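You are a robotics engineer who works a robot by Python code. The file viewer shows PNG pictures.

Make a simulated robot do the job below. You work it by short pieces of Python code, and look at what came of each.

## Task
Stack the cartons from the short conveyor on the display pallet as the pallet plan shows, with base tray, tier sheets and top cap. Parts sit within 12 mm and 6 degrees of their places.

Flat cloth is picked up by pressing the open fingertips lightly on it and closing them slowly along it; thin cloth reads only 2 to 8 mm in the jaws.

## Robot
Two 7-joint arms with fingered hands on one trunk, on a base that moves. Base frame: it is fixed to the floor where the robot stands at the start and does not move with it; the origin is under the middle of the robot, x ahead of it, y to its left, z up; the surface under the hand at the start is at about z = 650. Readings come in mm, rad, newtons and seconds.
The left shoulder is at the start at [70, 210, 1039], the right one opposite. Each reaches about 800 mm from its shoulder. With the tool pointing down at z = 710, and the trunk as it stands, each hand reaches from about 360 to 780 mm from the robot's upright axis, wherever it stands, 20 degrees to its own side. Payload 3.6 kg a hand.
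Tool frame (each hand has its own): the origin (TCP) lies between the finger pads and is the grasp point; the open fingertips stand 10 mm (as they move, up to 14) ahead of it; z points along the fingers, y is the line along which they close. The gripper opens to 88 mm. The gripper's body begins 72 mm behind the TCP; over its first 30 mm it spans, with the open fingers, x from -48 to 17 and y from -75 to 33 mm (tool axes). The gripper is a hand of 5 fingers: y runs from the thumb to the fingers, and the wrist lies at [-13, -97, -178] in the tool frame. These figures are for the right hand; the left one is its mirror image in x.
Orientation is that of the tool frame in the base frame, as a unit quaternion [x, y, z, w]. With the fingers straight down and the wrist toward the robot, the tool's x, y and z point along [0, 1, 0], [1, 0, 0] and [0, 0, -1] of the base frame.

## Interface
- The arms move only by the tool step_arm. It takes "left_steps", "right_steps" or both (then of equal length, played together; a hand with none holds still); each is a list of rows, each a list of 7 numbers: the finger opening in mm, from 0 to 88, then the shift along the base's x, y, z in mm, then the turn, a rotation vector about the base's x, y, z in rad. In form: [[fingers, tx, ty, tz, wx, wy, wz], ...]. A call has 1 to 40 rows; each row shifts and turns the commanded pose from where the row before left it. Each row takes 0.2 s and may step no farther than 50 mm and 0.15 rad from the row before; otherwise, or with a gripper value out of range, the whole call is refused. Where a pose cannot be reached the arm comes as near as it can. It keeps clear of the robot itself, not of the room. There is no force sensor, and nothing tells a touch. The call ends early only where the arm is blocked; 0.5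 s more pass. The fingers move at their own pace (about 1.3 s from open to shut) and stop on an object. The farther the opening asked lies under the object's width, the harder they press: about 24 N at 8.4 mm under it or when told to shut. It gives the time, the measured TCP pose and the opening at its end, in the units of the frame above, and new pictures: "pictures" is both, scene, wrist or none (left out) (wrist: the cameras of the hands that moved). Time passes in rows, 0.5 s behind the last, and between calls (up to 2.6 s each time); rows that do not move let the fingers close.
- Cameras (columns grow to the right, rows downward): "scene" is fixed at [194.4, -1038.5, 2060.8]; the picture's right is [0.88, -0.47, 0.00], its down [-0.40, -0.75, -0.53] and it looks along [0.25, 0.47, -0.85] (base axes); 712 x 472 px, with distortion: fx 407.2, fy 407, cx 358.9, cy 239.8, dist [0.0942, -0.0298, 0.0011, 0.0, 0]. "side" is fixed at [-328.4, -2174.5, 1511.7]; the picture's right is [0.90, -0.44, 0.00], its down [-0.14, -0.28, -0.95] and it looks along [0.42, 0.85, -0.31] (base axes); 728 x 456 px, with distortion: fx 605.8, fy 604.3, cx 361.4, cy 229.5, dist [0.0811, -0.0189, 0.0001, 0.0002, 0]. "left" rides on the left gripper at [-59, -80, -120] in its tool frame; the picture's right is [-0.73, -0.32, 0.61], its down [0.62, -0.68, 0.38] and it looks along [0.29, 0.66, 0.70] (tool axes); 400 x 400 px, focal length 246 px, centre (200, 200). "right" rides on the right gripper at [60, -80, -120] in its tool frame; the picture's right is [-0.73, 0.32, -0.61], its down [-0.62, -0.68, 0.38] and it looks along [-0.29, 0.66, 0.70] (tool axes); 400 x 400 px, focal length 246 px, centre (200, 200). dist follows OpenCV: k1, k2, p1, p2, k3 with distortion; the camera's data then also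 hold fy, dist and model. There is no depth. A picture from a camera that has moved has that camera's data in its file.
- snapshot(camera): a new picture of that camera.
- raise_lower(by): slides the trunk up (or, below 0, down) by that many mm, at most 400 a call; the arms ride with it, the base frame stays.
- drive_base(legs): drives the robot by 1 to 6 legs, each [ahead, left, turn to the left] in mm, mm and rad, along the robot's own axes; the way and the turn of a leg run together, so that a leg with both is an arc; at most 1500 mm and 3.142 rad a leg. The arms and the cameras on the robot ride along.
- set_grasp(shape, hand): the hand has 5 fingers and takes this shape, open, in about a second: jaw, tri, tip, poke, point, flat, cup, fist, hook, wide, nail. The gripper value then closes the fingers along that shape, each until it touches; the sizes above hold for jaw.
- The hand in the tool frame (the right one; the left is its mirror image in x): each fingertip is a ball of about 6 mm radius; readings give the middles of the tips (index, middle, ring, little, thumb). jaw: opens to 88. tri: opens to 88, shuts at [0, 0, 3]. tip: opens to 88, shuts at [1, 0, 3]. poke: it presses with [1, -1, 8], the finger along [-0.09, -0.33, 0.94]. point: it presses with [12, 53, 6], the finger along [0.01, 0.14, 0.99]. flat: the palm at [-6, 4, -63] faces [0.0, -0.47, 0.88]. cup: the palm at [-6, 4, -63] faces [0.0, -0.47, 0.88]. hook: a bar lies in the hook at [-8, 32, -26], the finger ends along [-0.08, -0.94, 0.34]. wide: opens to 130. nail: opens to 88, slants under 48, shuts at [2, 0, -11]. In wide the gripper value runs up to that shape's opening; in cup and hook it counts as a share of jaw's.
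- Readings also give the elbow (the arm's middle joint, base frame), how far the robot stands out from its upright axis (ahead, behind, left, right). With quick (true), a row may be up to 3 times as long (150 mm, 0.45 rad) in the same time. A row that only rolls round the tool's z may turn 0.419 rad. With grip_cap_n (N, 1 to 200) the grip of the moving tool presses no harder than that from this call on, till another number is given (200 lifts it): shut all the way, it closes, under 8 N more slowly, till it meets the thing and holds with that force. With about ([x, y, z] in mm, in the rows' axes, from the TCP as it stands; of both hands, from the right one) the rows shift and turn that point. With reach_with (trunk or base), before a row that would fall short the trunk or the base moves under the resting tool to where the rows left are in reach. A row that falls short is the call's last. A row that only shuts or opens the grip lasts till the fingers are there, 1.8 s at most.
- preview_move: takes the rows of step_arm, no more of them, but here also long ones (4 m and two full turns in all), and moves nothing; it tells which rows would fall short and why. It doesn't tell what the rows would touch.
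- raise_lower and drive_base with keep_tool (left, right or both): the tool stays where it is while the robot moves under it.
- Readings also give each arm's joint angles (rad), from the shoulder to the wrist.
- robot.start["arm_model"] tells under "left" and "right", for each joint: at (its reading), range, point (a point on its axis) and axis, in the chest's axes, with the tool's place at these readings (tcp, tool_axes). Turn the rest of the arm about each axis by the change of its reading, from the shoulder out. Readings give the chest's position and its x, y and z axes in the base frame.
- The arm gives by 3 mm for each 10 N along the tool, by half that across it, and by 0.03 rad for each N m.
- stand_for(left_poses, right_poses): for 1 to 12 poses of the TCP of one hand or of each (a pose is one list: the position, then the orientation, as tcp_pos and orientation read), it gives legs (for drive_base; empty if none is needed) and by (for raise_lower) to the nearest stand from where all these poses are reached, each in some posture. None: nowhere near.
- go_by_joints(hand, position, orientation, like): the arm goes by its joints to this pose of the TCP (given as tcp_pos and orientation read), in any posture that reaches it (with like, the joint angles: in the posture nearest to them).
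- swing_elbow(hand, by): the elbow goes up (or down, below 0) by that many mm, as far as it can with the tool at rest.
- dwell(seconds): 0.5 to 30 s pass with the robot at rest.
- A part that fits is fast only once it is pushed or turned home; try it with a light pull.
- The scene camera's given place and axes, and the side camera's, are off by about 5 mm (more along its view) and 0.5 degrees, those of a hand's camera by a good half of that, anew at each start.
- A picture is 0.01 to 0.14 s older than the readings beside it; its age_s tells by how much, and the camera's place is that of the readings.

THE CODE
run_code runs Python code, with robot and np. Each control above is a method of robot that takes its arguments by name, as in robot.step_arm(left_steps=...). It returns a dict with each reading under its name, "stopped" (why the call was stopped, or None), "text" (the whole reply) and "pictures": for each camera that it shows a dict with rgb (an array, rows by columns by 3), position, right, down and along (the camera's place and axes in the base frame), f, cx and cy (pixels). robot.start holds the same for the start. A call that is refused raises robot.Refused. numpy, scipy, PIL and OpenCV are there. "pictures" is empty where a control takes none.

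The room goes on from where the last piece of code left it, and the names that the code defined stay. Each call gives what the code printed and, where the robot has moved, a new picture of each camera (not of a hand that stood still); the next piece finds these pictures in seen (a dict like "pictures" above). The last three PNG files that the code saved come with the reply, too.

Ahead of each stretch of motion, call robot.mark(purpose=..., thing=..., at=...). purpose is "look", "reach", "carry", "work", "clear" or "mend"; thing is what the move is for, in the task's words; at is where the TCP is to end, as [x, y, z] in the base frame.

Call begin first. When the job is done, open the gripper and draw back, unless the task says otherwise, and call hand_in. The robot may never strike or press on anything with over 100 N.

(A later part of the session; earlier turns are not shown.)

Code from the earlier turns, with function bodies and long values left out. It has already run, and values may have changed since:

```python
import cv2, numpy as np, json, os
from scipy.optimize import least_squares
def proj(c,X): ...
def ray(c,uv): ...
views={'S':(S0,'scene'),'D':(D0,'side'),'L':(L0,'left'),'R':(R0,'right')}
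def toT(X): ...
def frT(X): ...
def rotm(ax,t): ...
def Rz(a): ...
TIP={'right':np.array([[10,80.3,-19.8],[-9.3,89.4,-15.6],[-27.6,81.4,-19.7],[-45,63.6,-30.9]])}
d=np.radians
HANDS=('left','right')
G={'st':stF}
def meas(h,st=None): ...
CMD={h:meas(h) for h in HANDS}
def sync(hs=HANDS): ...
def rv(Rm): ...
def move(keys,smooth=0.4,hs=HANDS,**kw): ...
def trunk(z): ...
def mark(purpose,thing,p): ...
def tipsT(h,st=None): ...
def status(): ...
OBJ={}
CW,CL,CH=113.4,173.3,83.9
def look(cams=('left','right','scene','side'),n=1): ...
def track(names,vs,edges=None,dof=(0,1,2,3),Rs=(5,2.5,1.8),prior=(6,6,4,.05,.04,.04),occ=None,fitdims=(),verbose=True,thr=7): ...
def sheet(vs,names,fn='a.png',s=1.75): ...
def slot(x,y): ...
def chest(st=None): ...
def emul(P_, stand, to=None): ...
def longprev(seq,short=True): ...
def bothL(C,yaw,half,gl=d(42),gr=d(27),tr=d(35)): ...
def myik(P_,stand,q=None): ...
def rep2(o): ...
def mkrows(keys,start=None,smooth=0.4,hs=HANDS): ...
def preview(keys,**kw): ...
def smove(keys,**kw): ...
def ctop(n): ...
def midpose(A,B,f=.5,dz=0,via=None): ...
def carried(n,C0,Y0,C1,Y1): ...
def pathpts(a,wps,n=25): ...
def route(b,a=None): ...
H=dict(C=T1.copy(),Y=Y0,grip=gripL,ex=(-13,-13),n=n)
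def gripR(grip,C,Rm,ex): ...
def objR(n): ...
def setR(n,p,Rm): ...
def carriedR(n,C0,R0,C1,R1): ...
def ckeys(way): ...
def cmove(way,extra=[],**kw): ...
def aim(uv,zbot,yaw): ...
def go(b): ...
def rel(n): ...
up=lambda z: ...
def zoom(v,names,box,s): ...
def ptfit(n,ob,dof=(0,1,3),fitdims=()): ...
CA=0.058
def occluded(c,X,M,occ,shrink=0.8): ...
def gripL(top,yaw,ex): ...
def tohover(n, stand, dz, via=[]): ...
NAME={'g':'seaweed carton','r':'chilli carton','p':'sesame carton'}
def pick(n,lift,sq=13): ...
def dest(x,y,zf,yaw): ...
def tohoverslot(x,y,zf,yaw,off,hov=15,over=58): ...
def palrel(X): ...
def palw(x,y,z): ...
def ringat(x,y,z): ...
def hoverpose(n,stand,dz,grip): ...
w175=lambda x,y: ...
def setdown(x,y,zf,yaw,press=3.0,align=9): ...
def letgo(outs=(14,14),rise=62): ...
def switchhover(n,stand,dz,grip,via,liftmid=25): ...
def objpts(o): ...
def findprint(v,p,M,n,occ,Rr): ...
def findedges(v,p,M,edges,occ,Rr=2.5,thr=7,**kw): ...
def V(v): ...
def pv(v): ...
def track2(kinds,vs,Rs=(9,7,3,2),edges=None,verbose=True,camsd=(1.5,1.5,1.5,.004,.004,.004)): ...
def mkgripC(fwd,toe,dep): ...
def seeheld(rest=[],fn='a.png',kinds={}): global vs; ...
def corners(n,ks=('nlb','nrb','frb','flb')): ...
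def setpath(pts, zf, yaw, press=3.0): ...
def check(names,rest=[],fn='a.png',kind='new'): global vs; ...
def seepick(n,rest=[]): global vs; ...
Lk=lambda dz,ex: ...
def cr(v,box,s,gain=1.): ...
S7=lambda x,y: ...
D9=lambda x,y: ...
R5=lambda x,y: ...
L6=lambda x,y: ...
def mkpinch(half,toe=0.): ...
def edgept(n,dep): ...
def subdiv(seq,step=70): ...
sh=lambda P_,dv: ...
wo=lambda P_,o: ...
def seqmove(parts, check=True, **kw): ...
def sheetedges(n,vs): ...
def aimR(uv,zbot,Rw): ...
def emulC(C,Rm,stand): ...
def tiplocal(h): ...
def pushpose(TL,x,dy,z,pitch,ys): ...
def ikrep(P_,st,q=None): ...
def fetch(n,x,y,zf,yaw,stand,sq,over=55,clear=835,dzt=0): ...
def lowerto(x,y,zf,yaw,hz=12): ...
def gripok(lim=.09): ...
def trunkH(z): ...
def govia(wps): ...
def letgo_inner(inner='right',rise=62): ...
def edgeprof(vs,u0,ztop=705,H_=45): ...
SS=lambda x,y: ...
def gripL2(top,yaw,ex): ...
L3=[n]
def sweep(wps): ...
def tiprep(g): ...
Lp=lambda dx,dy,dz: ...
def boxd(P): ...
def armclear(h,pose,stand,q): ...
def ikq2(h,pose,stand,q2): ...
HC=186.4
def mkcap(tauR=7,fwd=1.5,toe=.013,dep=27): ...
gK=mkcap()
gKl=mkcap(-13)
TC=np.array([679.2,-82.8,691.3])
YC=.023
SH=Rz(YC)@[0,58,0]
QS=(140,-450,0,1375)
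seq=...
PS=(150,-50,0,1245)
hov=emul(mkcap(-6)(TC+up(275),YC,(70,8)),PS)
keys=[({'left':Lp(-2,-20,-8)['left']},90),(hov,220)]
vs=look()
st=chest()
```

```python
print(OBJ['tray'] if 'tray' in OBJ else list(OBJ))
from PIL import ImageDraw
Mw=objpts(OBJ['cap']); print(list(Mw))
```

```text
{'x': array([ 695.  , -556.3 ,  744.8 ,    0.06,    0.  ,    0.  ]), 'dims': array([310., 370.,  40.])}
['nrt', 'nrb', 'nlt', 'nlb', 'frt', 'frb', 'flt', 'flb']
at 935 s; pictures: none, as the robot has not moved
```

```python
from scipy.ndimage import map_coordinates
def capedges(vs,n='cap',Rr=6,verbose=True):
    o=OBJ[n]; Rm=objR(n); top=o['x'][:3]+Rm@[0,0,o['dims'][2]]; hx,hy=o['dims'][:2]/2; out={}
    for v in vs:
        c=V(v); g=views[v][0]['rgb'].astype(float).mean(2)
        for nm,(a,b,ax) in dict(near=((-hx,-hy),(-hx,hy),0),far=((hx,-hy),(hx,hy),0),right=((-hx,-hy),(hx,-hy),1),left=((-hx,hy),(hx,hy),1)).items():
            pts=[]
            for f in np.linspace(.04,.96,30):
                q=np.r_[np.array(a)*(1-f)+np.array(b)*f,0]; nrm=np.zeros(3); nrm[ax]=np.sign(q[ax]); X=frT(top+Rm@q)
                if (X-c['position'])@c['along']<20: continue
                u0,u1,u2=proj(c,[X,frT(top+Rm@(q+nrm)),frT(top+Rm@(q+np.r_[np.array(b)-a,0]/300))]); t=(u2-u0)/np.linalg.norm(u2-u0); nn=np.array([-t[1],t[0]]); nn*=np.sign(nn@(u1-u0))
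                if not(8<u0[0]<g.shape[1]-8 and 8<u0[1]<g.shape[0]-8): continue
                s=np.arange(-Rr,Rr+.01,.25); pr=map_coordinates(g,[u0[1]+s*nn[1],u0[0]+s*nn[0]],order=1)
                if pr[:4].mean()<185 or pr[:4].mean()-pr.min()<25: continue
                gr=-np.gradient(pr); i=gr.argmax(); w=np.clip(gr-gr[i]*.5,0,None)*(np.abs(s-s[i])<1.6); se=(w@s)/w.sum()
                dd=toT(ray(c,u0+se*nn)); p0=toT(c['position']); nz=Rm[:,2]; P=p0+dd*((top-p0)@nz)/(dd@nz); pts.append(((P-top)@Rm)[[1-ax,ax]])
            if len(pts)>=5:
                pts=np.array(pts); s=least_squares(lambda z:z[0]+z[1]*pts[:,0]-pts[:,1],[np.median(pts[:,1]),0],loss='cauchy',f_scale=.7); ok=np.abs(s.fun)<1.5
                if ok.sum()>=5:
                    dz=toT(c['position'])-top; sens=((dz@Rm)[ax]-pts[0,1])/(dz@Rm)[2]
                    out[v,nm]=s.x
                    if verbose: print(views[v][1].ljust(6),nm.ljust(6),'at %.1f slope %.3f'%tuple(s.x),'n',ok.sum(),'span',pts[ok,0].min().round(),pts[ok,0].max().round(),'d/dz %.2f'%sens)
    return out
OBJ['cap']['x'][:4]=680.5,-80,650.2,.03; OBJ['cap']['dims'][:]=314,376,42
capedges(vs);
```

```text
left   near   at -157.4 slope -0.002 n 26 span -173.0 125.0 d/dz 0.22
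left   far    at 157.9 slope -0.003 n 28 span -174.0 149.0 d/dz -0.50
left   right  at -188.0 slope 0.003 n 30 span -144.0 144.0 d/dz 1.09
right  near   at -157.2 slope -0.003 n 19 span -125.0 89.0 d/dz 0.21
right  far    at 157.5 slope -0.000 n 30 span -173.0 173.0 d/dz -0.50
right  left   at 187.7 slope 0.012 n 17 span -25.0 145.0 d/dz -0.91
scene  near   at -156.9 slope 0.000 n 13 span -173.0 173.0 d/dz -0.06
scene  far    at 158.2 slope -0.005 n 26 span -125.0 173.0 d/dz -0.28
scene  right  at -180.2 slope 0.071 n 6 span -144.0 136.0 d/dz -0.48
scene  left   at 196.0 slope -0.040 n 12 span -144.0 145.0 d/dz -0.77
side   near   at -158.4 slope 0.003 n 28 span -162.0 160.0 d/dz -0.36
at 935 s; pictures: none, as the robot has not moved
```

```python
OBJ['cap']['x'][:4]=680.7,-80.1,650.2,.031; OBJ['cap']['dims'][:]=315,375.4,42; HC=187.5
TC=np.array([680.7,-80.1,692.]); YC=.031; SH=Rz(YC)@[0,55,0]
gK=mkcap(); gKl=mkcap(-13); sync()
smove([(gKl(TC+up(190),YC,(66,7)),150)]); status()
def nowclear():
    st=chest(); return {h:{k:round(v) for k,v in armclear(h,meas(h),st,np.array(G['st'][h+'_joint angles']))[0].items()} for h in ['right']}
print(nowclear())
```

```text
rows 6 every row is in reach
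t 936.8 chest z 1247.8
left tcp [648.75 131.37 927.1 ] dev [-1.54 -0.17  0.82] rot [-0.002 -0.001 -0.005] q [ 0.05  0.88 -0.38  1.96  0.99 -0.69  1.93] elb [ 263.24  390.69 1044.7 ] open 0.0
right tcp [ 661.58 -220.36  905.6 ] dev [ 0.38  0.08 -0.3 ] rot [-0.004  0.    -0.004] q [ 0.61  0.99 -1.06  1.95  0.63 -0.8   2.3 ] elb [ 333.59 -506.99 1094.6 ] open 80.6
{'right': {'up': 164, 'fore': 29, 'wrist': 29, 'hand': 48, 'cam': 107}}
at 937 s; pictures: scene, right, left, side
```

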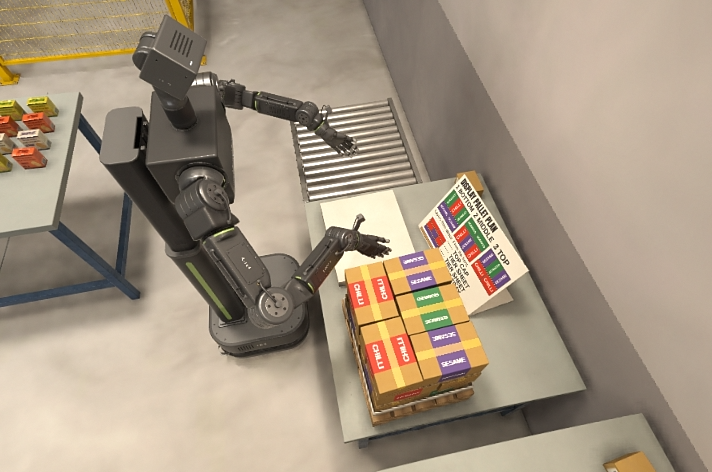

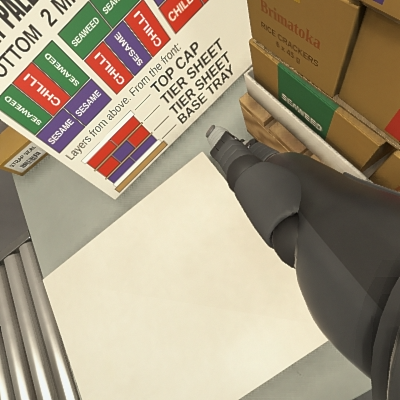

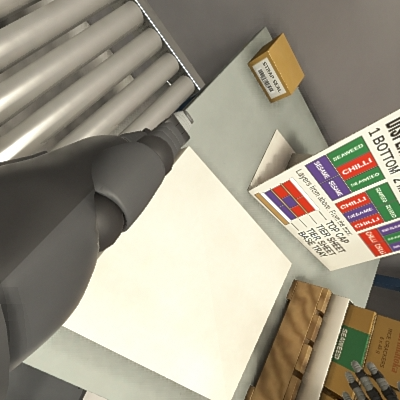

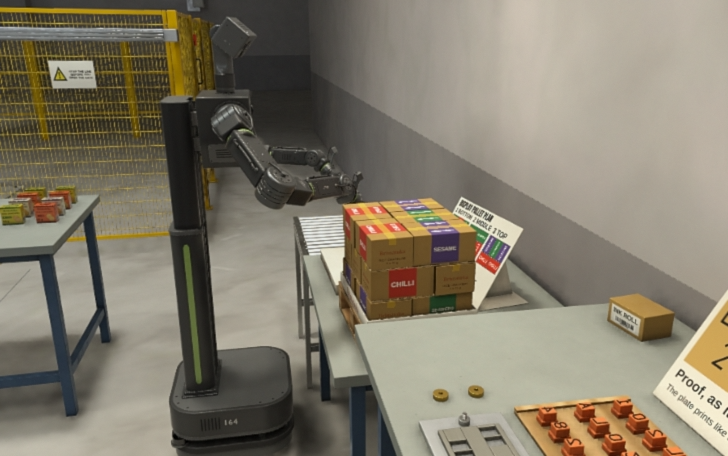

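```python
smove([(gKl(TC+up(130),YC,(66,-6)),140),(gKl(TC+up(65),YC,(66,-2)),140),(gKl(TC+up(42),YC,(66,7)),90),(gKl(TC,YC,(66,7)),70)]); print(nowclear()); status()
assert min(nowclear()['right'].values())>8
mark('work','top cap',gK(TC+SH,YC,0)['right'][0])
smove([(mkcap(-11)(TC+SH*.15,YC,(66-8,0)),35),(mkcap(-3)(TC+SH*.55,YC,(35,0)),45),(gK(TC+SH,YC,(10,-1)),40)]); status(); print(nowclear())
OBJ['cap']['x'][:3]+=SH
vs=look(); track2({'cap':(4,5,.5,.04,1e-4,1e-4)},vs,Rs=(9,6,3,2)); sheet(vs,['cap'],'a.png'); capedges(vs)
```

```text
rows 11 every row is in reach
{'right': {'up': 137, 'fore': 19, 'wrist': 19, 'hand': 48, 'cam': 99}}
t 940.2 chest z 1244.5
left tcp [650.18 130.74 736.5 ] dev [-0.11 -0.8   0.22] rot [-0.002 -0.001 -0.005] q [ 0.13  0.62 -0.62  1.29  1.53 -0.34  1.09] elb [285.2  323.34 991.8 ] open 0.0
right tcp [ 661.04 -220.63  715.8 ] dev [-0.17 -0.19 -0.1 ] rot [-0.003  0.003  0.002] q [ 0.46  0.69 -1.16  1.32  0.44 -0.36  2.24] elb [ 335.54 -435.58 1021.6 ] open 80.6
rows 13 every row is in reach
t 943.4 chest z 1244.5
left tcp [650.58 130.44 736.2 ] dev [ 0.26 -0.1  -0.08] rot [-0.003  0.002 -0.005] q [ 0.13  0.62 -0.62  1.28  1.52 -0.34  1.09] elb [284.43 323.11 990.9 ] open 0.0
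right tcp [ 659.08 -171.45  736.9 ] dev [-0.6  -0.18  0.62] rot [ 0.     0.003 -0.005] q [ 0.58  0.67 -1.41  1.25  0.79 -0.01  2.26] elb [ 359.84 -431.09 1033.4 ] open 80.6
{'right': {'up': 114, 'fore': 23, 'wrist': 26, 'hand': 66, 'cam': 100}}
cap [677.18 -23.4  649.94] yaw 0.035 tilt 0.000 0.000 moved [-1.82  1.73 -0.26] sd [0.5 0.8 0.5] [4, 4, 5, 1]
 cams {'left': [1.4, 0.8, 0.7, 0.7, -1.1, 2.7], 'right': [-1.3, 0.5, -0.3, -0.5, -2.4, 0.4]}
left   far    at 157.6 slope -0.002 n 28 span -173.0 173.0 d/dz -1.32
left   right  at -188.0 slope 0.003 n 17 span -25.0 145.0 d/dz 2.56
left   left   at 186.6 slope 0.013 n 15 span -65.0 145.0 d/dz 0.30
right  far    at 157.6 slope -0.000 n 30 span -173.0 173.0 d/dz -1.29
right  right  at -187.9 slope -0.000 n 11 span 45.0 145.0 d/dz -0.28
right  left   at 187.4 slope 0.002 n 16 span -15.0 145.0 d/dz -2.49
scene  near   at -157.8 slope -0.003 n 25 span -137.0 161.0 d/dz -0.06
scene  far    at 157.5 slope -0.003 n 30 span -172.0 173.0 d/dz -0.29
scene  right  at -187.1 slope -0.004 n 11 span 35.0 135.0 d/dz -0.54
scene  left   at 187.7 slope -0.003 n 19 span -145.0 145.0 d/dz -0.80
side   near   at -159.3 slope -0.003 n 19 span -174.0 40.0 d/dz -0.37
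at 943 s; pictures: scene, right, left, side, a.png
```

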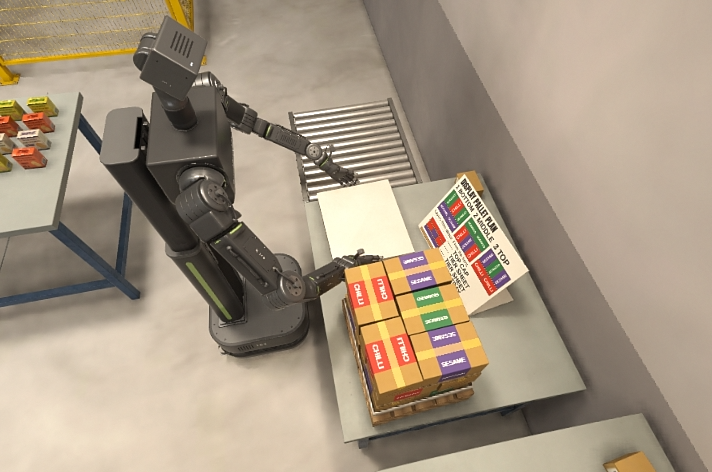

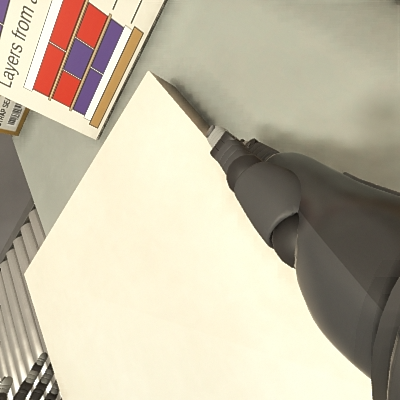

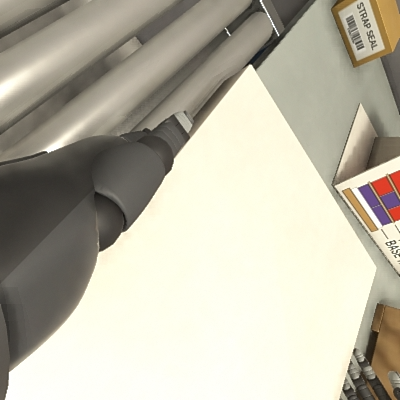

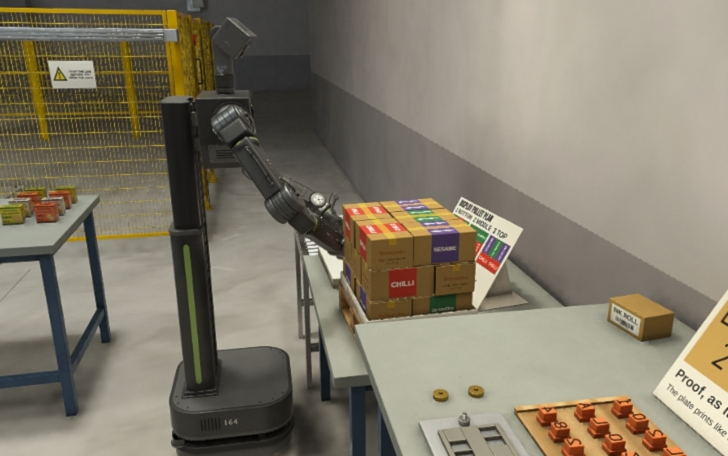

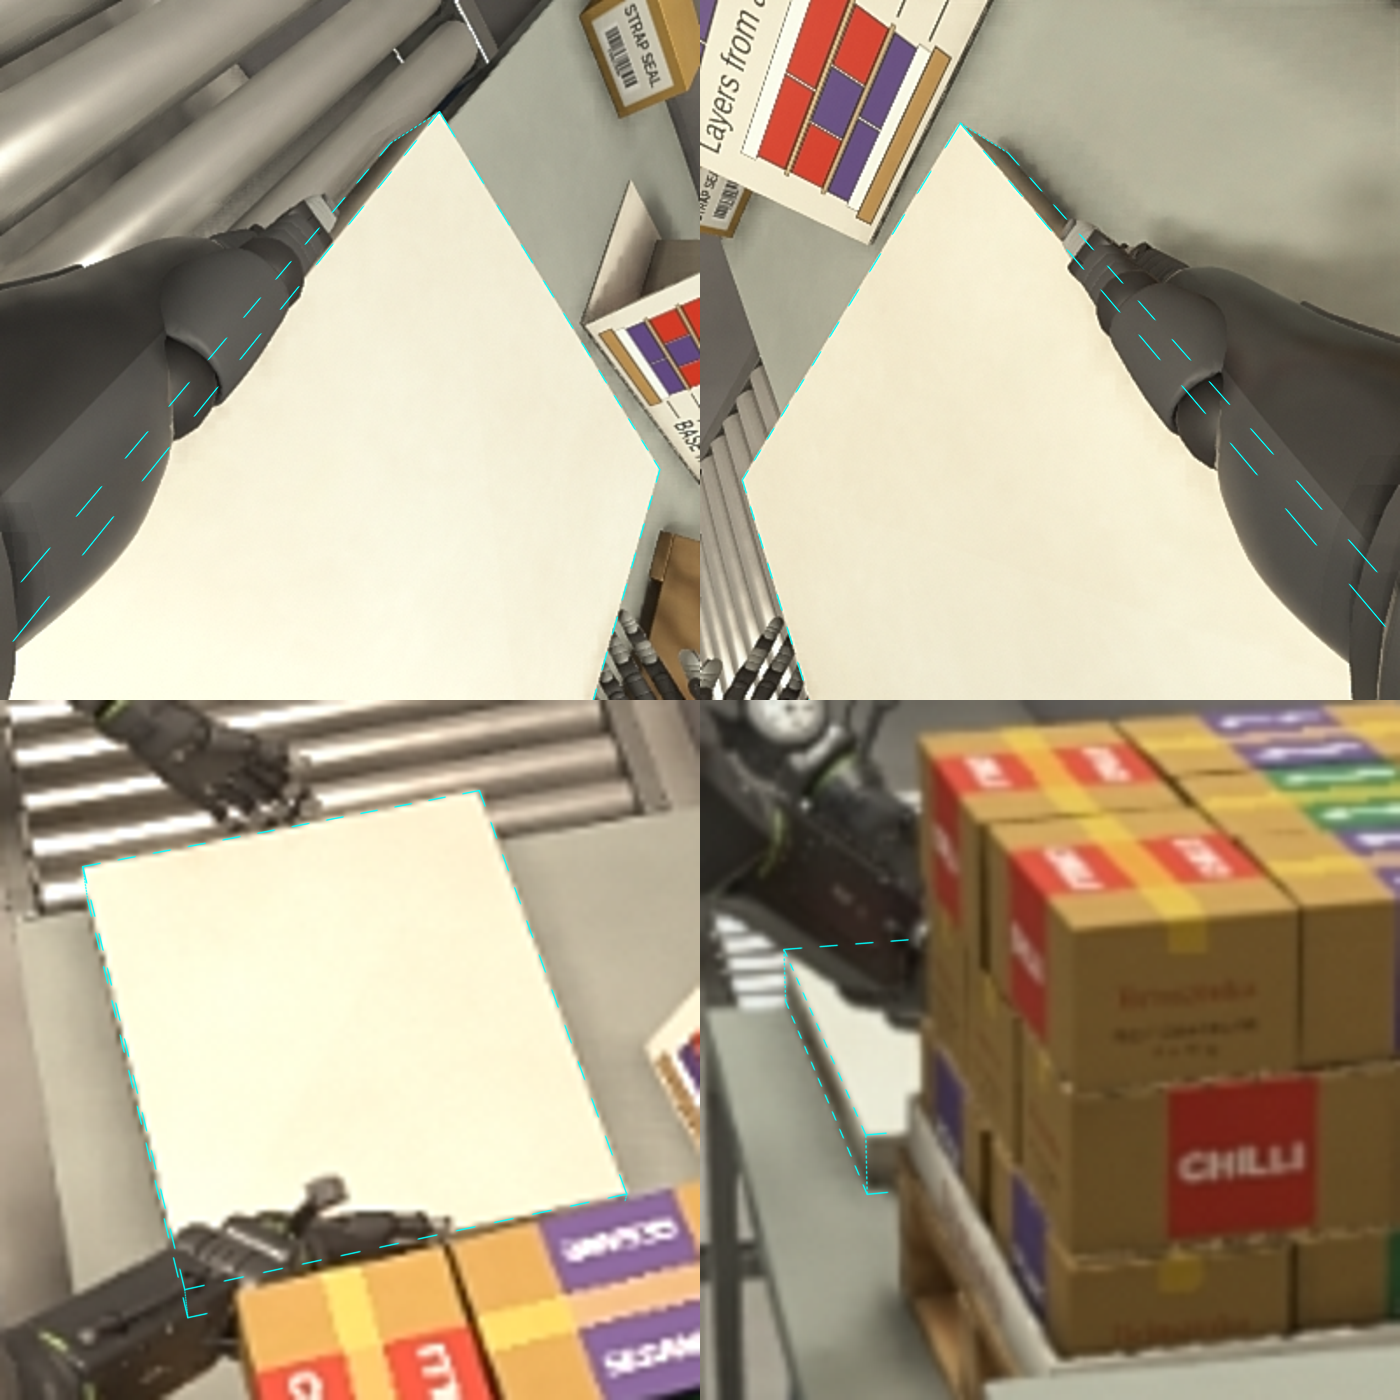

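```python
n='cap'; o=OBJ[n]['x']; o[2]=650.2; T0=np.array([677.6,-23.6,692.]); Y0=.034; SQ=9.5
QS=(140,-450,0,1375)
mark('reach','top cap',gK(T0,Y0,-SQ)['right'][0])
smove([(gK(T0,Y0,(2,0)),30),(gK(T0,Y0,-SQ),25)])
H.update(C=T0,R=Rz(Y0),ex=np.array([-SQ,-SQ]),n='cap',grip=gK)
H['dest']=gK(np.r_[slot(0,0),1011],CA,0)['right'][0]; mark('carry','top cap',H['dest'])
cmove([(T0+up(10),Rz(Y0),35),(T0+up(35)+[0,5,0],Rz(Y0),60)]); status(); print(nowclear())
def seecap(rest=[],pri=(3,3,4,.02,.02,.05),Rs=(9,6,3,2)):
    global vs
    vs=look(); track2({'cap':pri,**{k:'rest' for k in rest}},vs,Rs=Rs)
    Q=H['R'].T; x=OBJ['cap']['x']; top=x[:3]+objR('cap')@[0,0,42]
    print(' in clamp',Q@(top-H['C']),np.array2string(rv(Q@objR('cap')),precision=3),'devs',[(Q@(meas(h)[0]-CMD[h][0])).round(1).tolist() for h in HANDS])
    print(' tips',[((tipsT(h)[:4]-top)@objR('cap')).round(1).tolist() for h in HANDS]); sheet(vs,['cap']+rest,'a.png')
seecap(); capedges(vs)
```

```text
rows 6 every row is in reach
rows 6 every row is in reach
t 947.1 chest z 1244.5
left tcp [649.31 122.17 769.2 ] dev [ 0.19  4.68 -2.08] rot [0.015 0.003 0.005] q [ 0.11  0.68 -0.62  1.47  1.14 -0.36  1.52] elb [ 276.51  338.01 1000.8 ] open 80.5
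right tcp [ 658.87 -161.32  770.6 ] dev [ 0.44 -5.01 -0.68] rot [-0.023  0.005 -0.008] q [ 0.51  0.71 -1.23  1.43  0.71 -0.2   2.25] elb [ 342.79 -443.79 1032.6 ] open 0.0
{'right': {'up': 131, 'fore': 30, 'wrist': 38, 'hand': 79, 'cam': 113}}
cap [677.94 -20.5  683.36] yaw 0.035 tilt 0.001 -0.002 moved [ 0.76 -2.1  -1.84] sd [0.6 0.8 1.1] [5, 4, 6, 2]
 cams {'left': [0.4, 0.8, 1.4, 1.2, -2.7, 2.6], 'right': [-1.1, 0.3, 0.3, 0.6, -1.5, -0.4]}
 in clamp [ 0.18 -1.97 -1.64] [ 0.001 -0.002  0.001] devs [[0.4, 4.7, -2.1], [0.3, -5.0, -0.7]]
 tips [[[25.7, 195.6, -1.1], [17.3, 192.8, -19.9], [-1.6, 192.2, -27.0], [-29.5, 192.5, -24.0]], [[24.4, -192.1, 0.6], [17.3, -191.0, -18.9], [-3.0, -191.4, -24.8], [-30.3, -190.0, -21.5]]]
left   far    at 157.6 slope -0.001 n 22 span -172.0 173.0 d/dz -1.31
left   right  at -189.9 slope 0.024 n 18 span -24.0 144.0 d/dz 2.47
left   left   at 187.5 slope 0.004 n 9 span 65.0 145.0 d/dz 0.22
right  far    at 157.6 slope -0.002 n 29 span -173.0 172.0 d/dz -1.27
right  right  at -187.6 slope -0.002 n 9 span 65.0 145.0 d/dz -0.24
right  left   at 188.7 slope -0.012 n 13 span -15.0 145.0 d/dz -2.40
scene  near   at -157.9 slope 0.002 n 23 span -113.0 173.0 d/dz -0.06
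scene  far    at 157.2 slope -0.004 n 29 span -173.0 173.0 d/dz -0.29
scene  right  at -188.1 slope 0.006 n 13 span 25.0 145.0 d/dz -0.54
scene  left   at 188.7 slope -0.001 n 29 span -145.0 145.0 d/dz -0.82
side   near   at -159.1 slope -0.003 n 23 span -173.0 88.0 d/dz -0.39
at 947 s; pictures: scene, right, left, side, a.png
```

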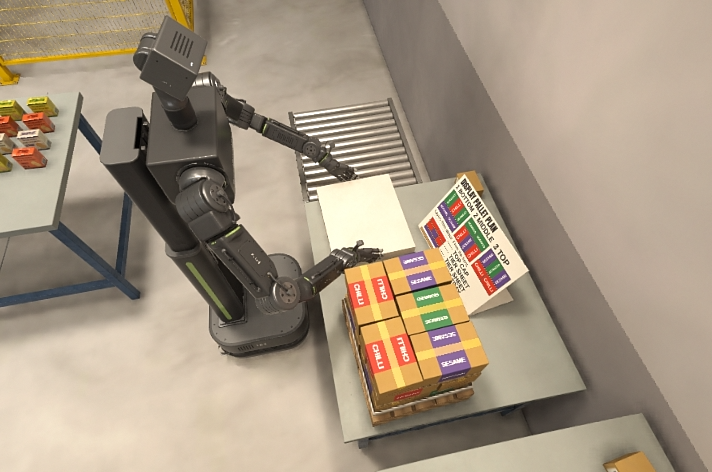

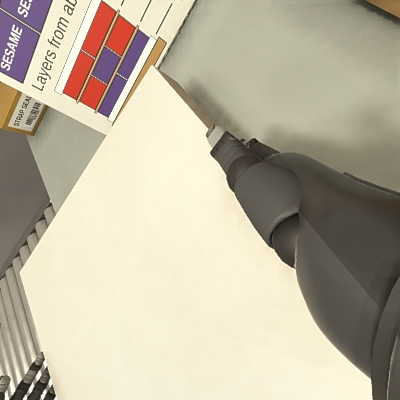

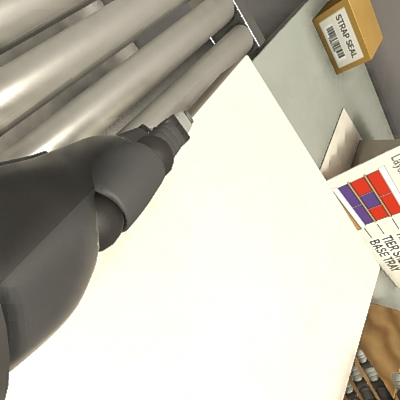

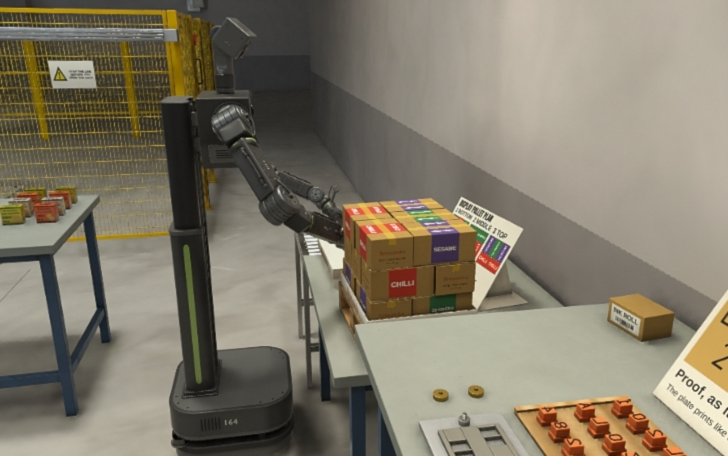

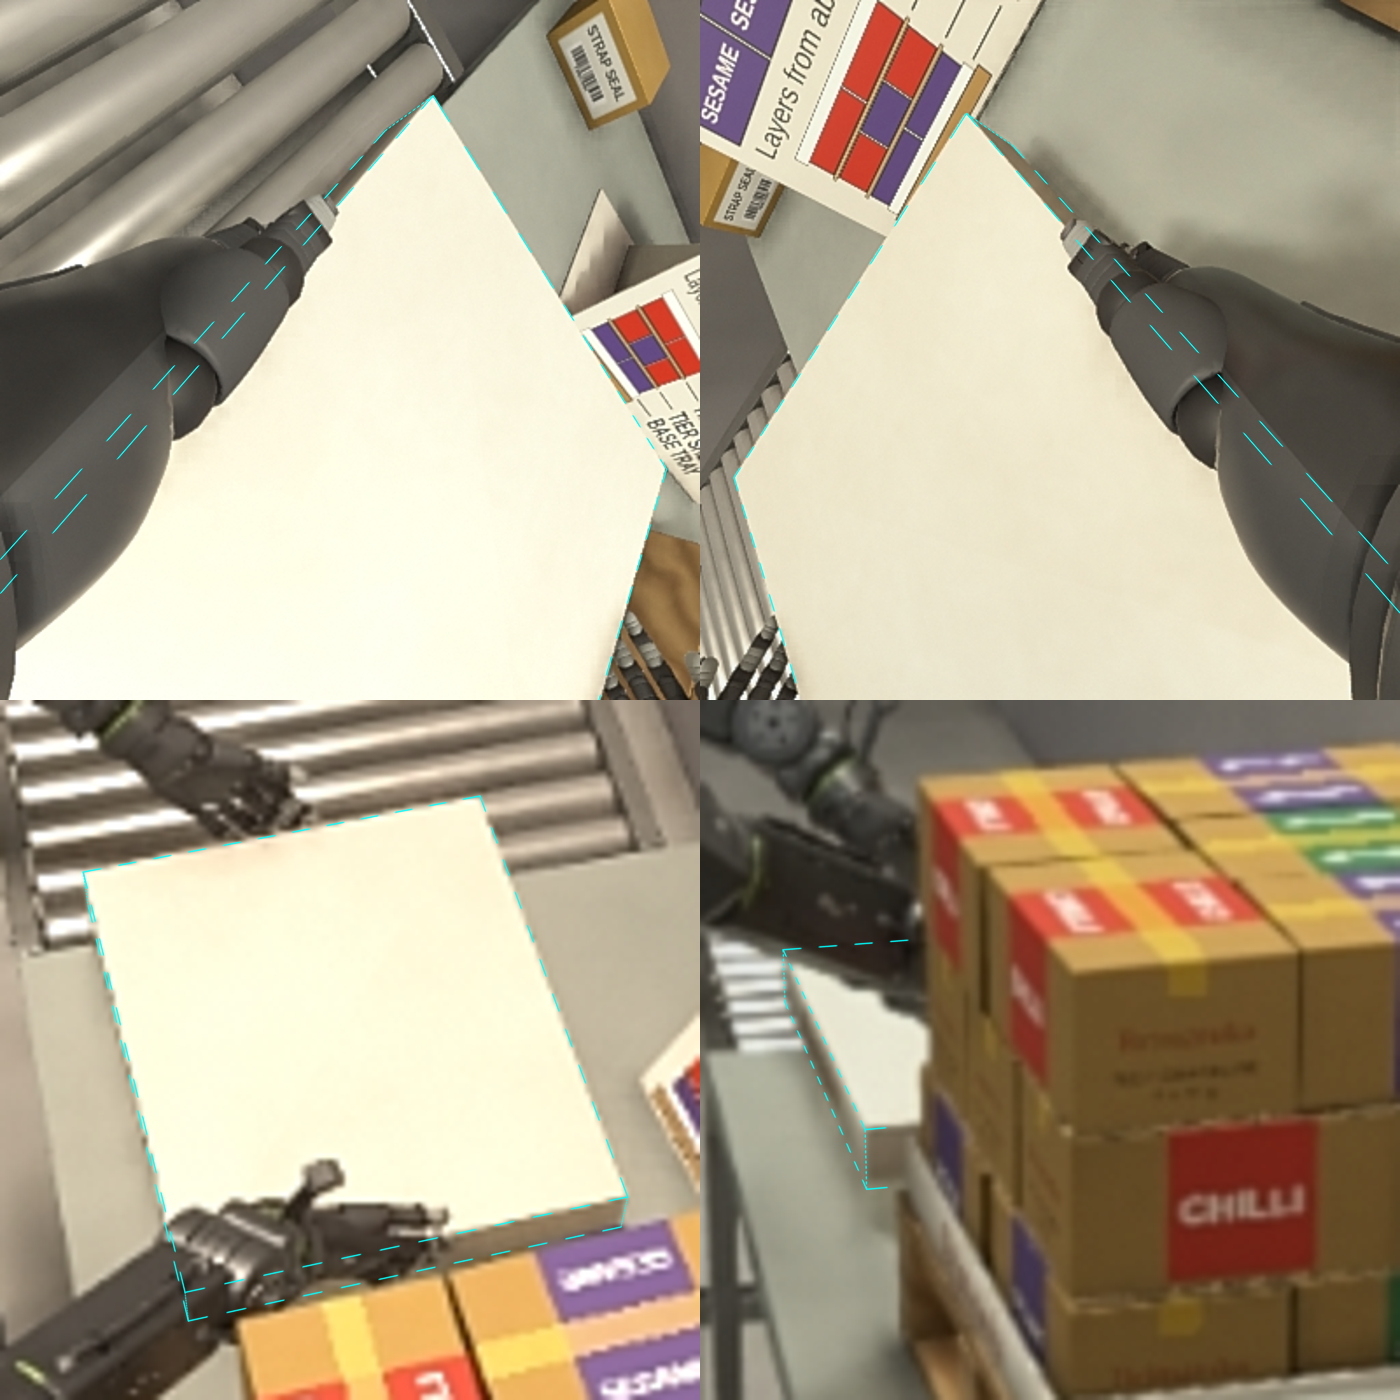

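```python
trunkH(1375)
Cq,Rq=emulC(*aim(slot(0,0),1036,CA),(QS[0],QS[1],QS[2],chest()[3])); C0=H['C'].copy(); print(C0,Cq)
cmove([(np.r_[C0[:2],975],H['R'],150),(np.r_[C0[:2]*.6+Cq[:2]*.4,Cq[2]-15],Rz(.04),150),(Cq,Rq,120)]); status(); seecap()
```

```text
[677.6 -18.6 857.5] [ 705.73 -162.88 1079.64]
rows 14 every row is in reach
t 952.9 chest z 1375.5
left tcp [ 676.88  -24.84 1123.  ] dev [ 0.67  2.14 -0.81] rot [ 0.024 -0.003  0.005] q [ 0.35  0.44 -0.56  2.05  0.5  -1.16  2.26] elb [ 345.56  272.22 1117.7 ] open 0.2
right tcp [ 689.31 -308.54 1123.2 ] dev [ 1.49 -7.85 -0.95] rot [-0.021  0.001 -0.005] q [ 0.82  1.25 -1.13  1.79  1.67 -0.5   1.64] elb [ 309.29 -545.92 1301.5 ] open 80.6
cap [ 707.88 -164.58 1035.97] yaw 0.049 tilt 0.006 -0.082 moved [ 1.89  0.26 -0.03] sd [0.4 0.6 0.5] [5, 5, 7, 9]
 cams {'left': [-0.7, 0.1, 0.3, 1.1, -2.5, 0.4], 'right': [-0.7, 0.8, -0.4, -0.6, -0.5, -0.3]}
 in clamp [-1.37 -1.91 -1.82] [ 0.004 -0.084  0.007] devs [[0.8, 2.1, -0.8], [1.2, -7.9, -1.0]]
 tips [[[28.7, 194.0, -1.8], [18.9, 190.8, -20.7], [-0.2, 190.2, -25.5], [-28.0, 192.7, -21.1]], [[26.1, -194.9, -1.1], [16.5, -192.1, -20.3], [-2.7, -192.1, -23.9], [-31.1, -192.4, -18.3]]]
at 953 s; pictures: scene, right, left, side, a.png
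```

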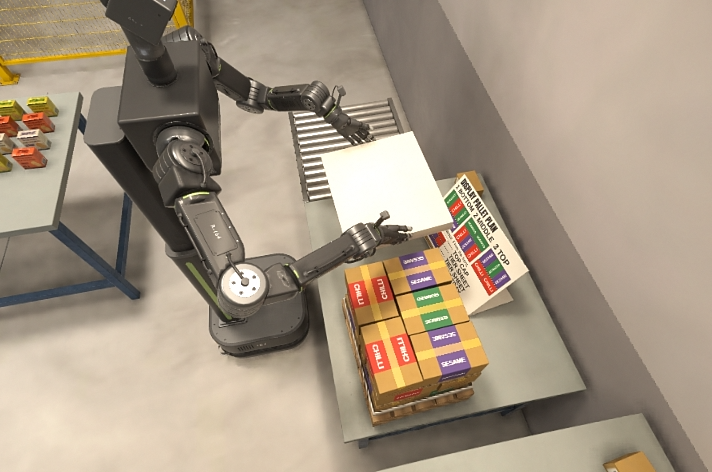

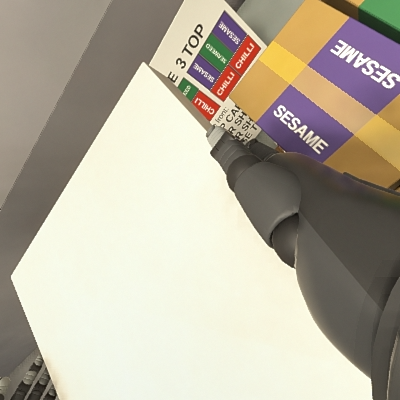

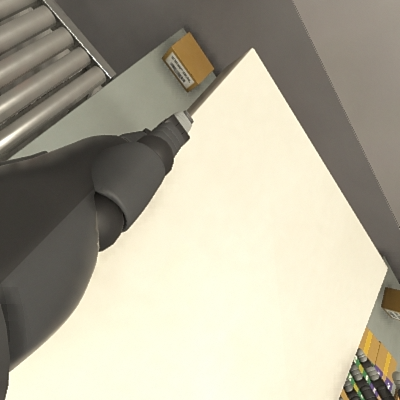

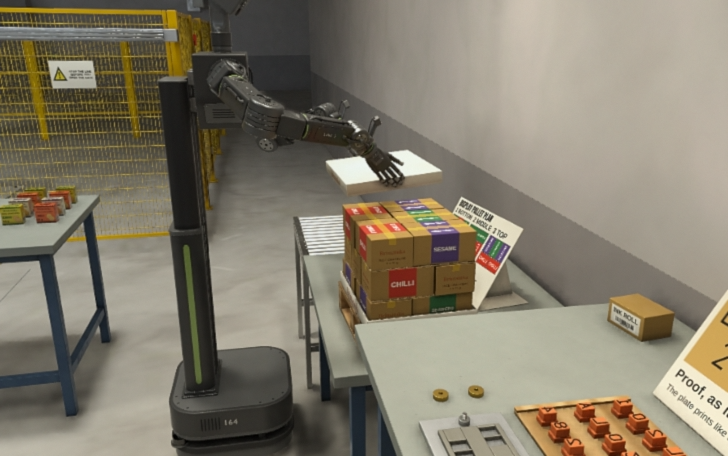

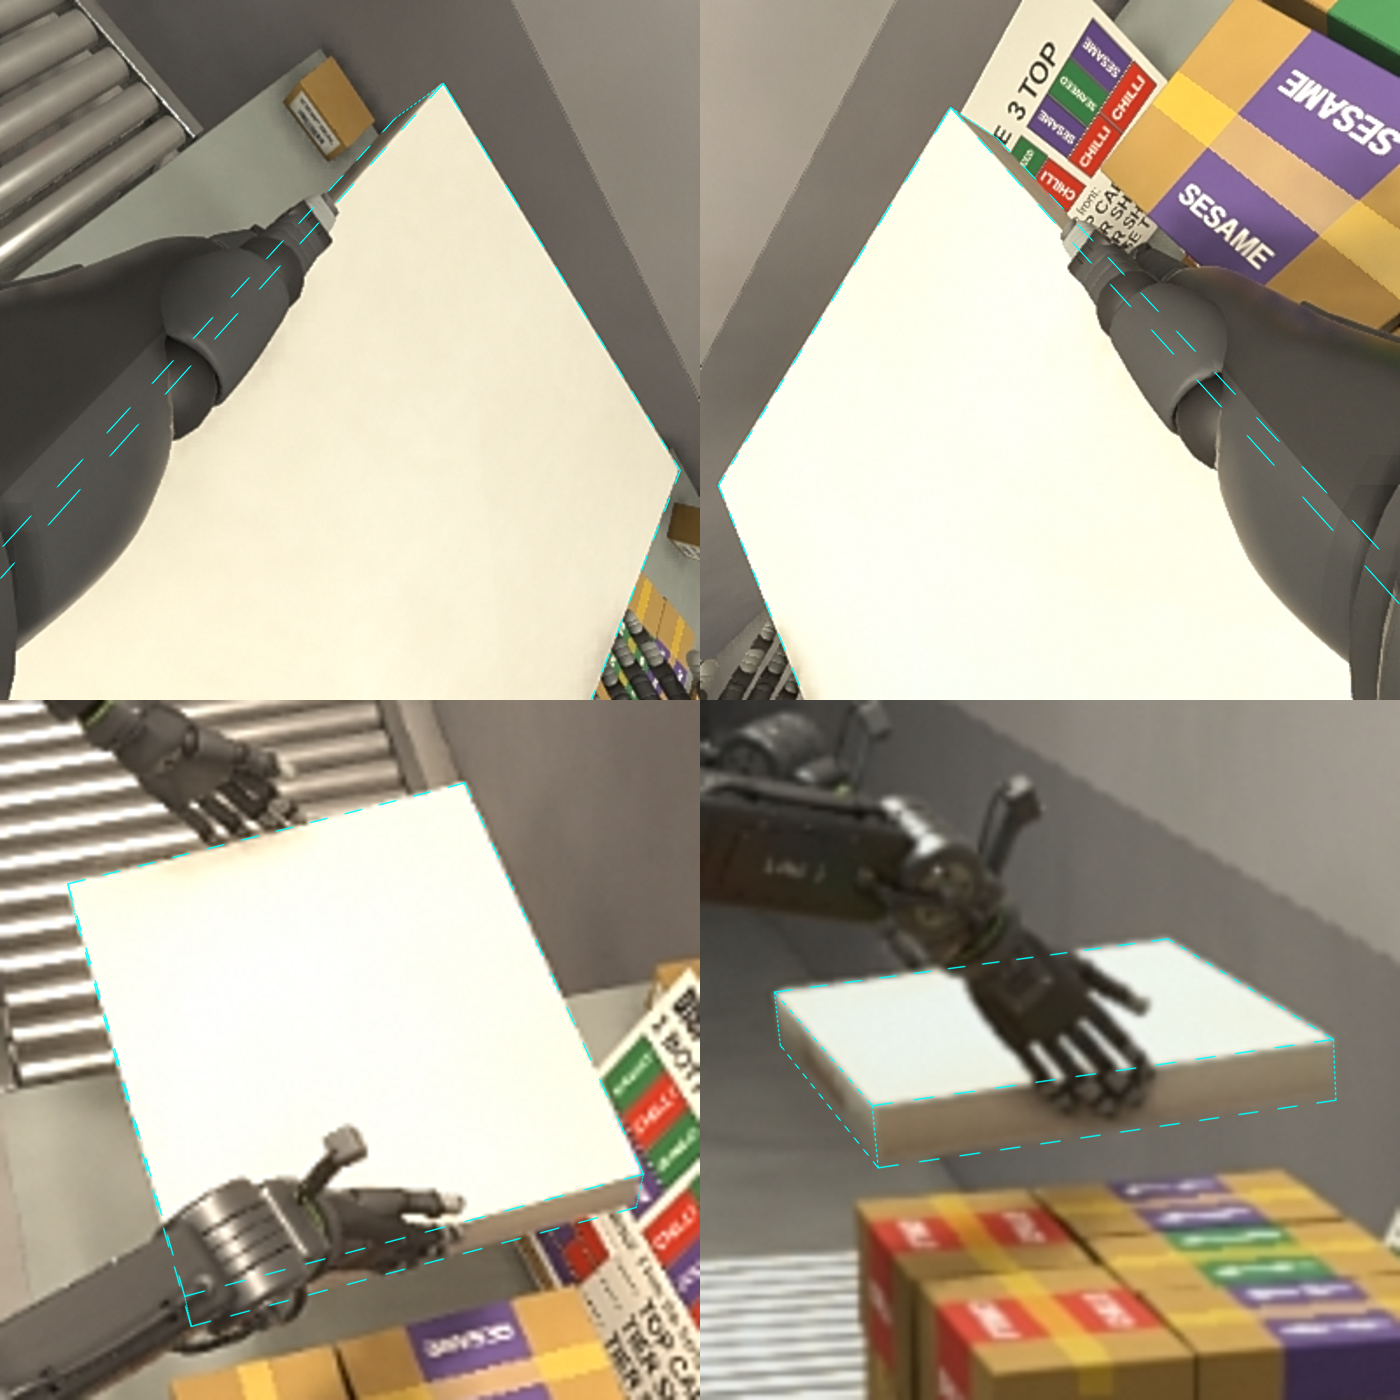

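```python
H['grip']=mkcap(toe=-.004); o=OBJ['cap']['x']
Cq,Rq=aim(o[:2].copy(),1052,o[3]); cmove([(Cq,Rq,35,-12)]); status(); seecap()
```

```text
rows 5 every row is in reach
t 954.7 chest z 1375.4
left tcp [ 684.99  -25.52 1138.9 ] dev [ 0.6   3.72 -2.3 ] rot [ 0.027 -0.002  0.005] q [ 0.44  0.42 -0.56  2.02  0.57 -1.28  2.31] elb [ 367.45  268.83 1126.6 ] open 0.2
right tcp [ 695.17 -305.4  1141.8 ] dev [-0.64 -8.17 -0.51] rot [-0.022 -0.003 -0.008] q [ 0.9   1.24 -1.12  1.79  1.62 -0.64  1.78] elb [ 319.91 -541.61 1304.8 ] open 80.6
cap [ 708.11 -164.19 1050.95] yaw 0.043 tilt -0.002 -0.002 moved [ 0.23  0.39 -1.05] sd [0.4 0.7 0.5] [5, 4, 8, 8]
 cams {'left': [-0.4, 0.9, 0.9, 0.5, -4.5, 2.7], 'right': [-1.3, 0.7, 0.5, 0.2, -1.1, 0.6]}
 in clamp [-1.12 -1.43 -2.85] [ 0.002 -0.086  0.001] devs [[0.9, 3.7, -2.2], [-0.9, -8.1, -0.6]]
 tips [[[27.3, 193.4, -1.6], [18.1, 191.3, -21.0], [-1.6, 191.9, -26.6], [-29.5, 190.9, -20.8]], [[24.9, -193.7, 0.2], [16.0, -192.3, -19.3], [-3.1, -192.1, -23.7], [-31.2, -193.2, -18.1]]]
at 955 s; pictures: scene, right, left, side, a.png
```

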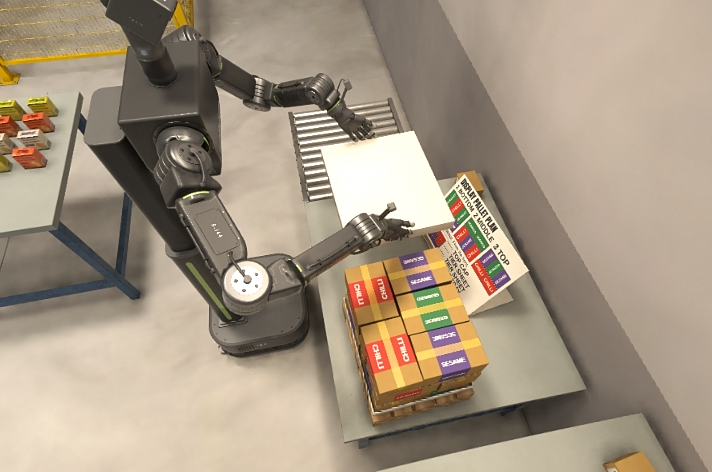

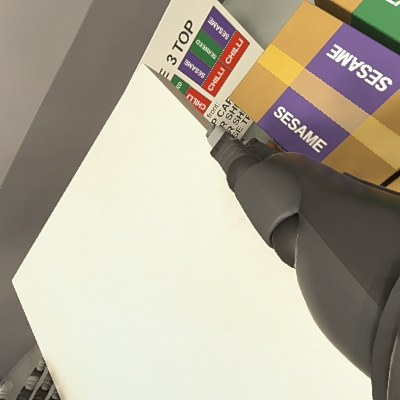

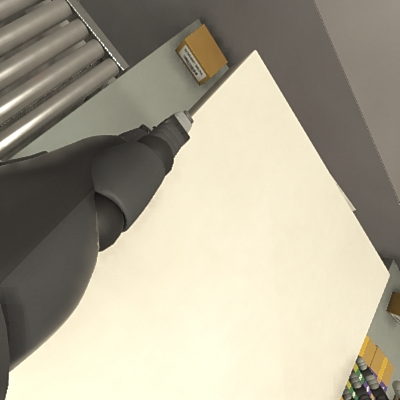

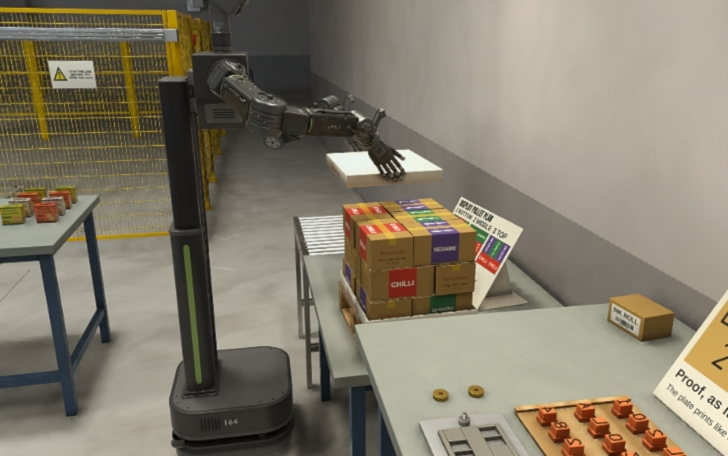

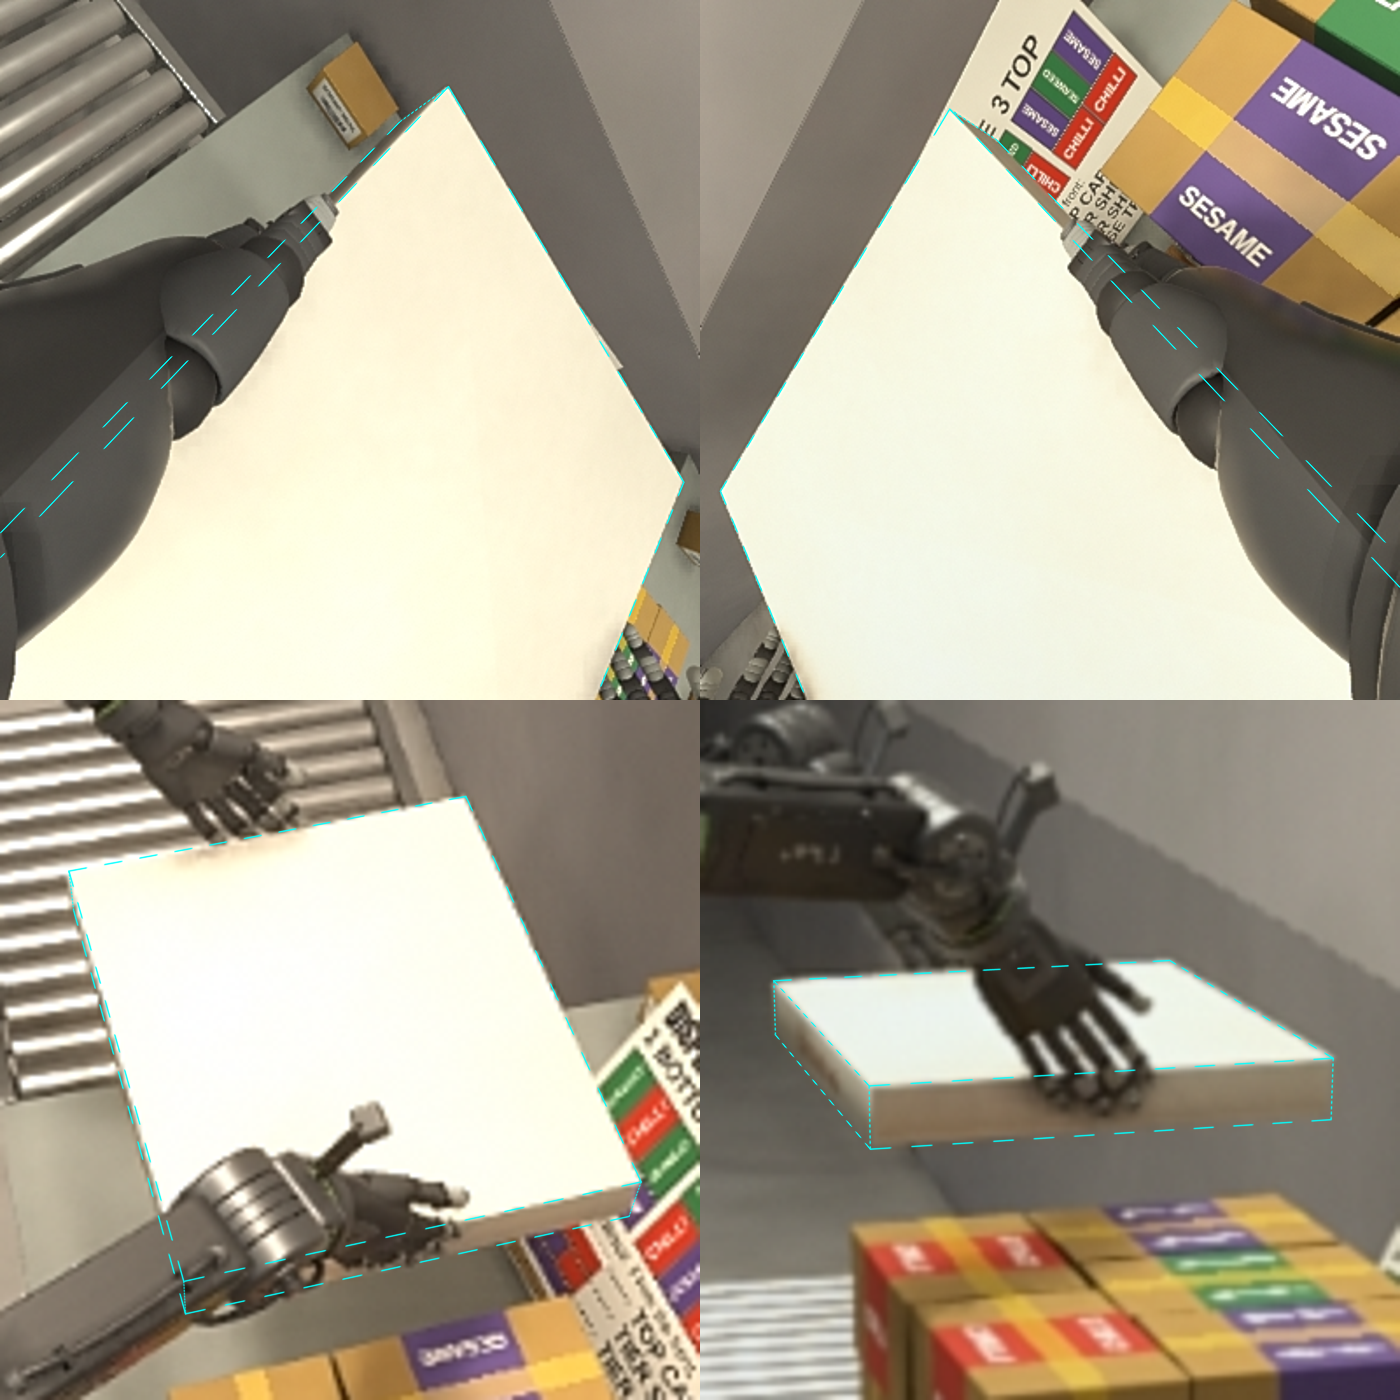

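```python
govia([(139,-447,0)]); status(); seecap(L3); print(rel('cap'))
```

```text
clear 89.58337125310018 t 954.7
base [ 139.749 -447.614   -0.005] t 969.9
t 969.9 chest z 1374.8
left tcp [ 670.81 -415.4  1138.9 ] dev [-0.71  5.21 -2.3 ] rot [0.032 0.    0.005] q [ 0.44  0.42 -0.56  2.03  0.56 -1.29  2.31] elb [ 352.19 -123.44 1124.8 ] open 80.5
right tcp [ 684.24 -696.42 1142.9 ] dev [-1.19 -7.94  0.59] rot [-0.032 -0.    -0.01 ] q [ 0.9   1.24 -1.12  1.79  1.61 -0.65  1.78] elb [ 310.15 -936.36 1307.1 ] open 80.6
cap [ 694.26 -554.7  1051.74] yaw 0.056 tilt -0.003 0.016 moved [-2.23  0.64  0.79] sd [0.4 0.4 0.4] [4, 5, 6, 9]
p1_1 [ 762.66 -671.08  923.8 ] yaw -1.540 tilt 0.000 0.000 moved [0.65 0.49 0.  ] sd [0.6 0.6 0. ] [0, 1, 3, 9]
g2_1 [ 754.39 -554.56  923.8 ] yaw -1.527 tilt 0.000 0.000 moved [-0.05  1.07  0.  ] sd [1.2 1.2 0. ] [0, 0, 0, 1]
p2_1 [ 746.95 -434.94  923.8 ] yaw -1.503 tilt 0.000 0.000 moved [0. 0. 0.] sd [1.2 1.2 0. ] [0, 0, 0, 0]
r1_1 [ 614.18 -650.2   923.8 ] yaw 0.070 tilt 0.000 0.000 moved [0.72 1.29 0.  ] sd [0.4 1.  0. ] [0, 0, 0, 9]
r2_1 [ 601.71 -473.41  923.8 ] yaw 0.044 tilt 0.000 0.000 moved [0.67 0.46 0.  ] sd [0.4 1.2 0. ] [0, 0, 1, 5]
 cams {'left': [-1.0, 0.2, 0.6, 0.3, -2.2, 0.6], 'right': [-1.2, 0.2, 0.6, 0.4, -1.2, -0.6]}
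 in clamp [-2.62 -0.67 -2.18] [ 0.002 -0.069  0.004] devs [[-0.2, 5.3, -2.3], [-1.6, -7.9, 0.4]]
 tips [[[28.6, 193.7, -2.1], [18.9, 191.6, -20.7], [-0.4, 190.6, -25.3], [-28.3, 192.1, -21.2]], [[24.7, -194.8, 1.3], [16.1, -192.8, -18.1], [-3.5, -192.0, -22.4], [-31.8, -191.7, -16.8]]]
(array([-1.8 ,  3.06]), 0.0)
at 970 s; pictures: scene, right, left, side, a.png
```

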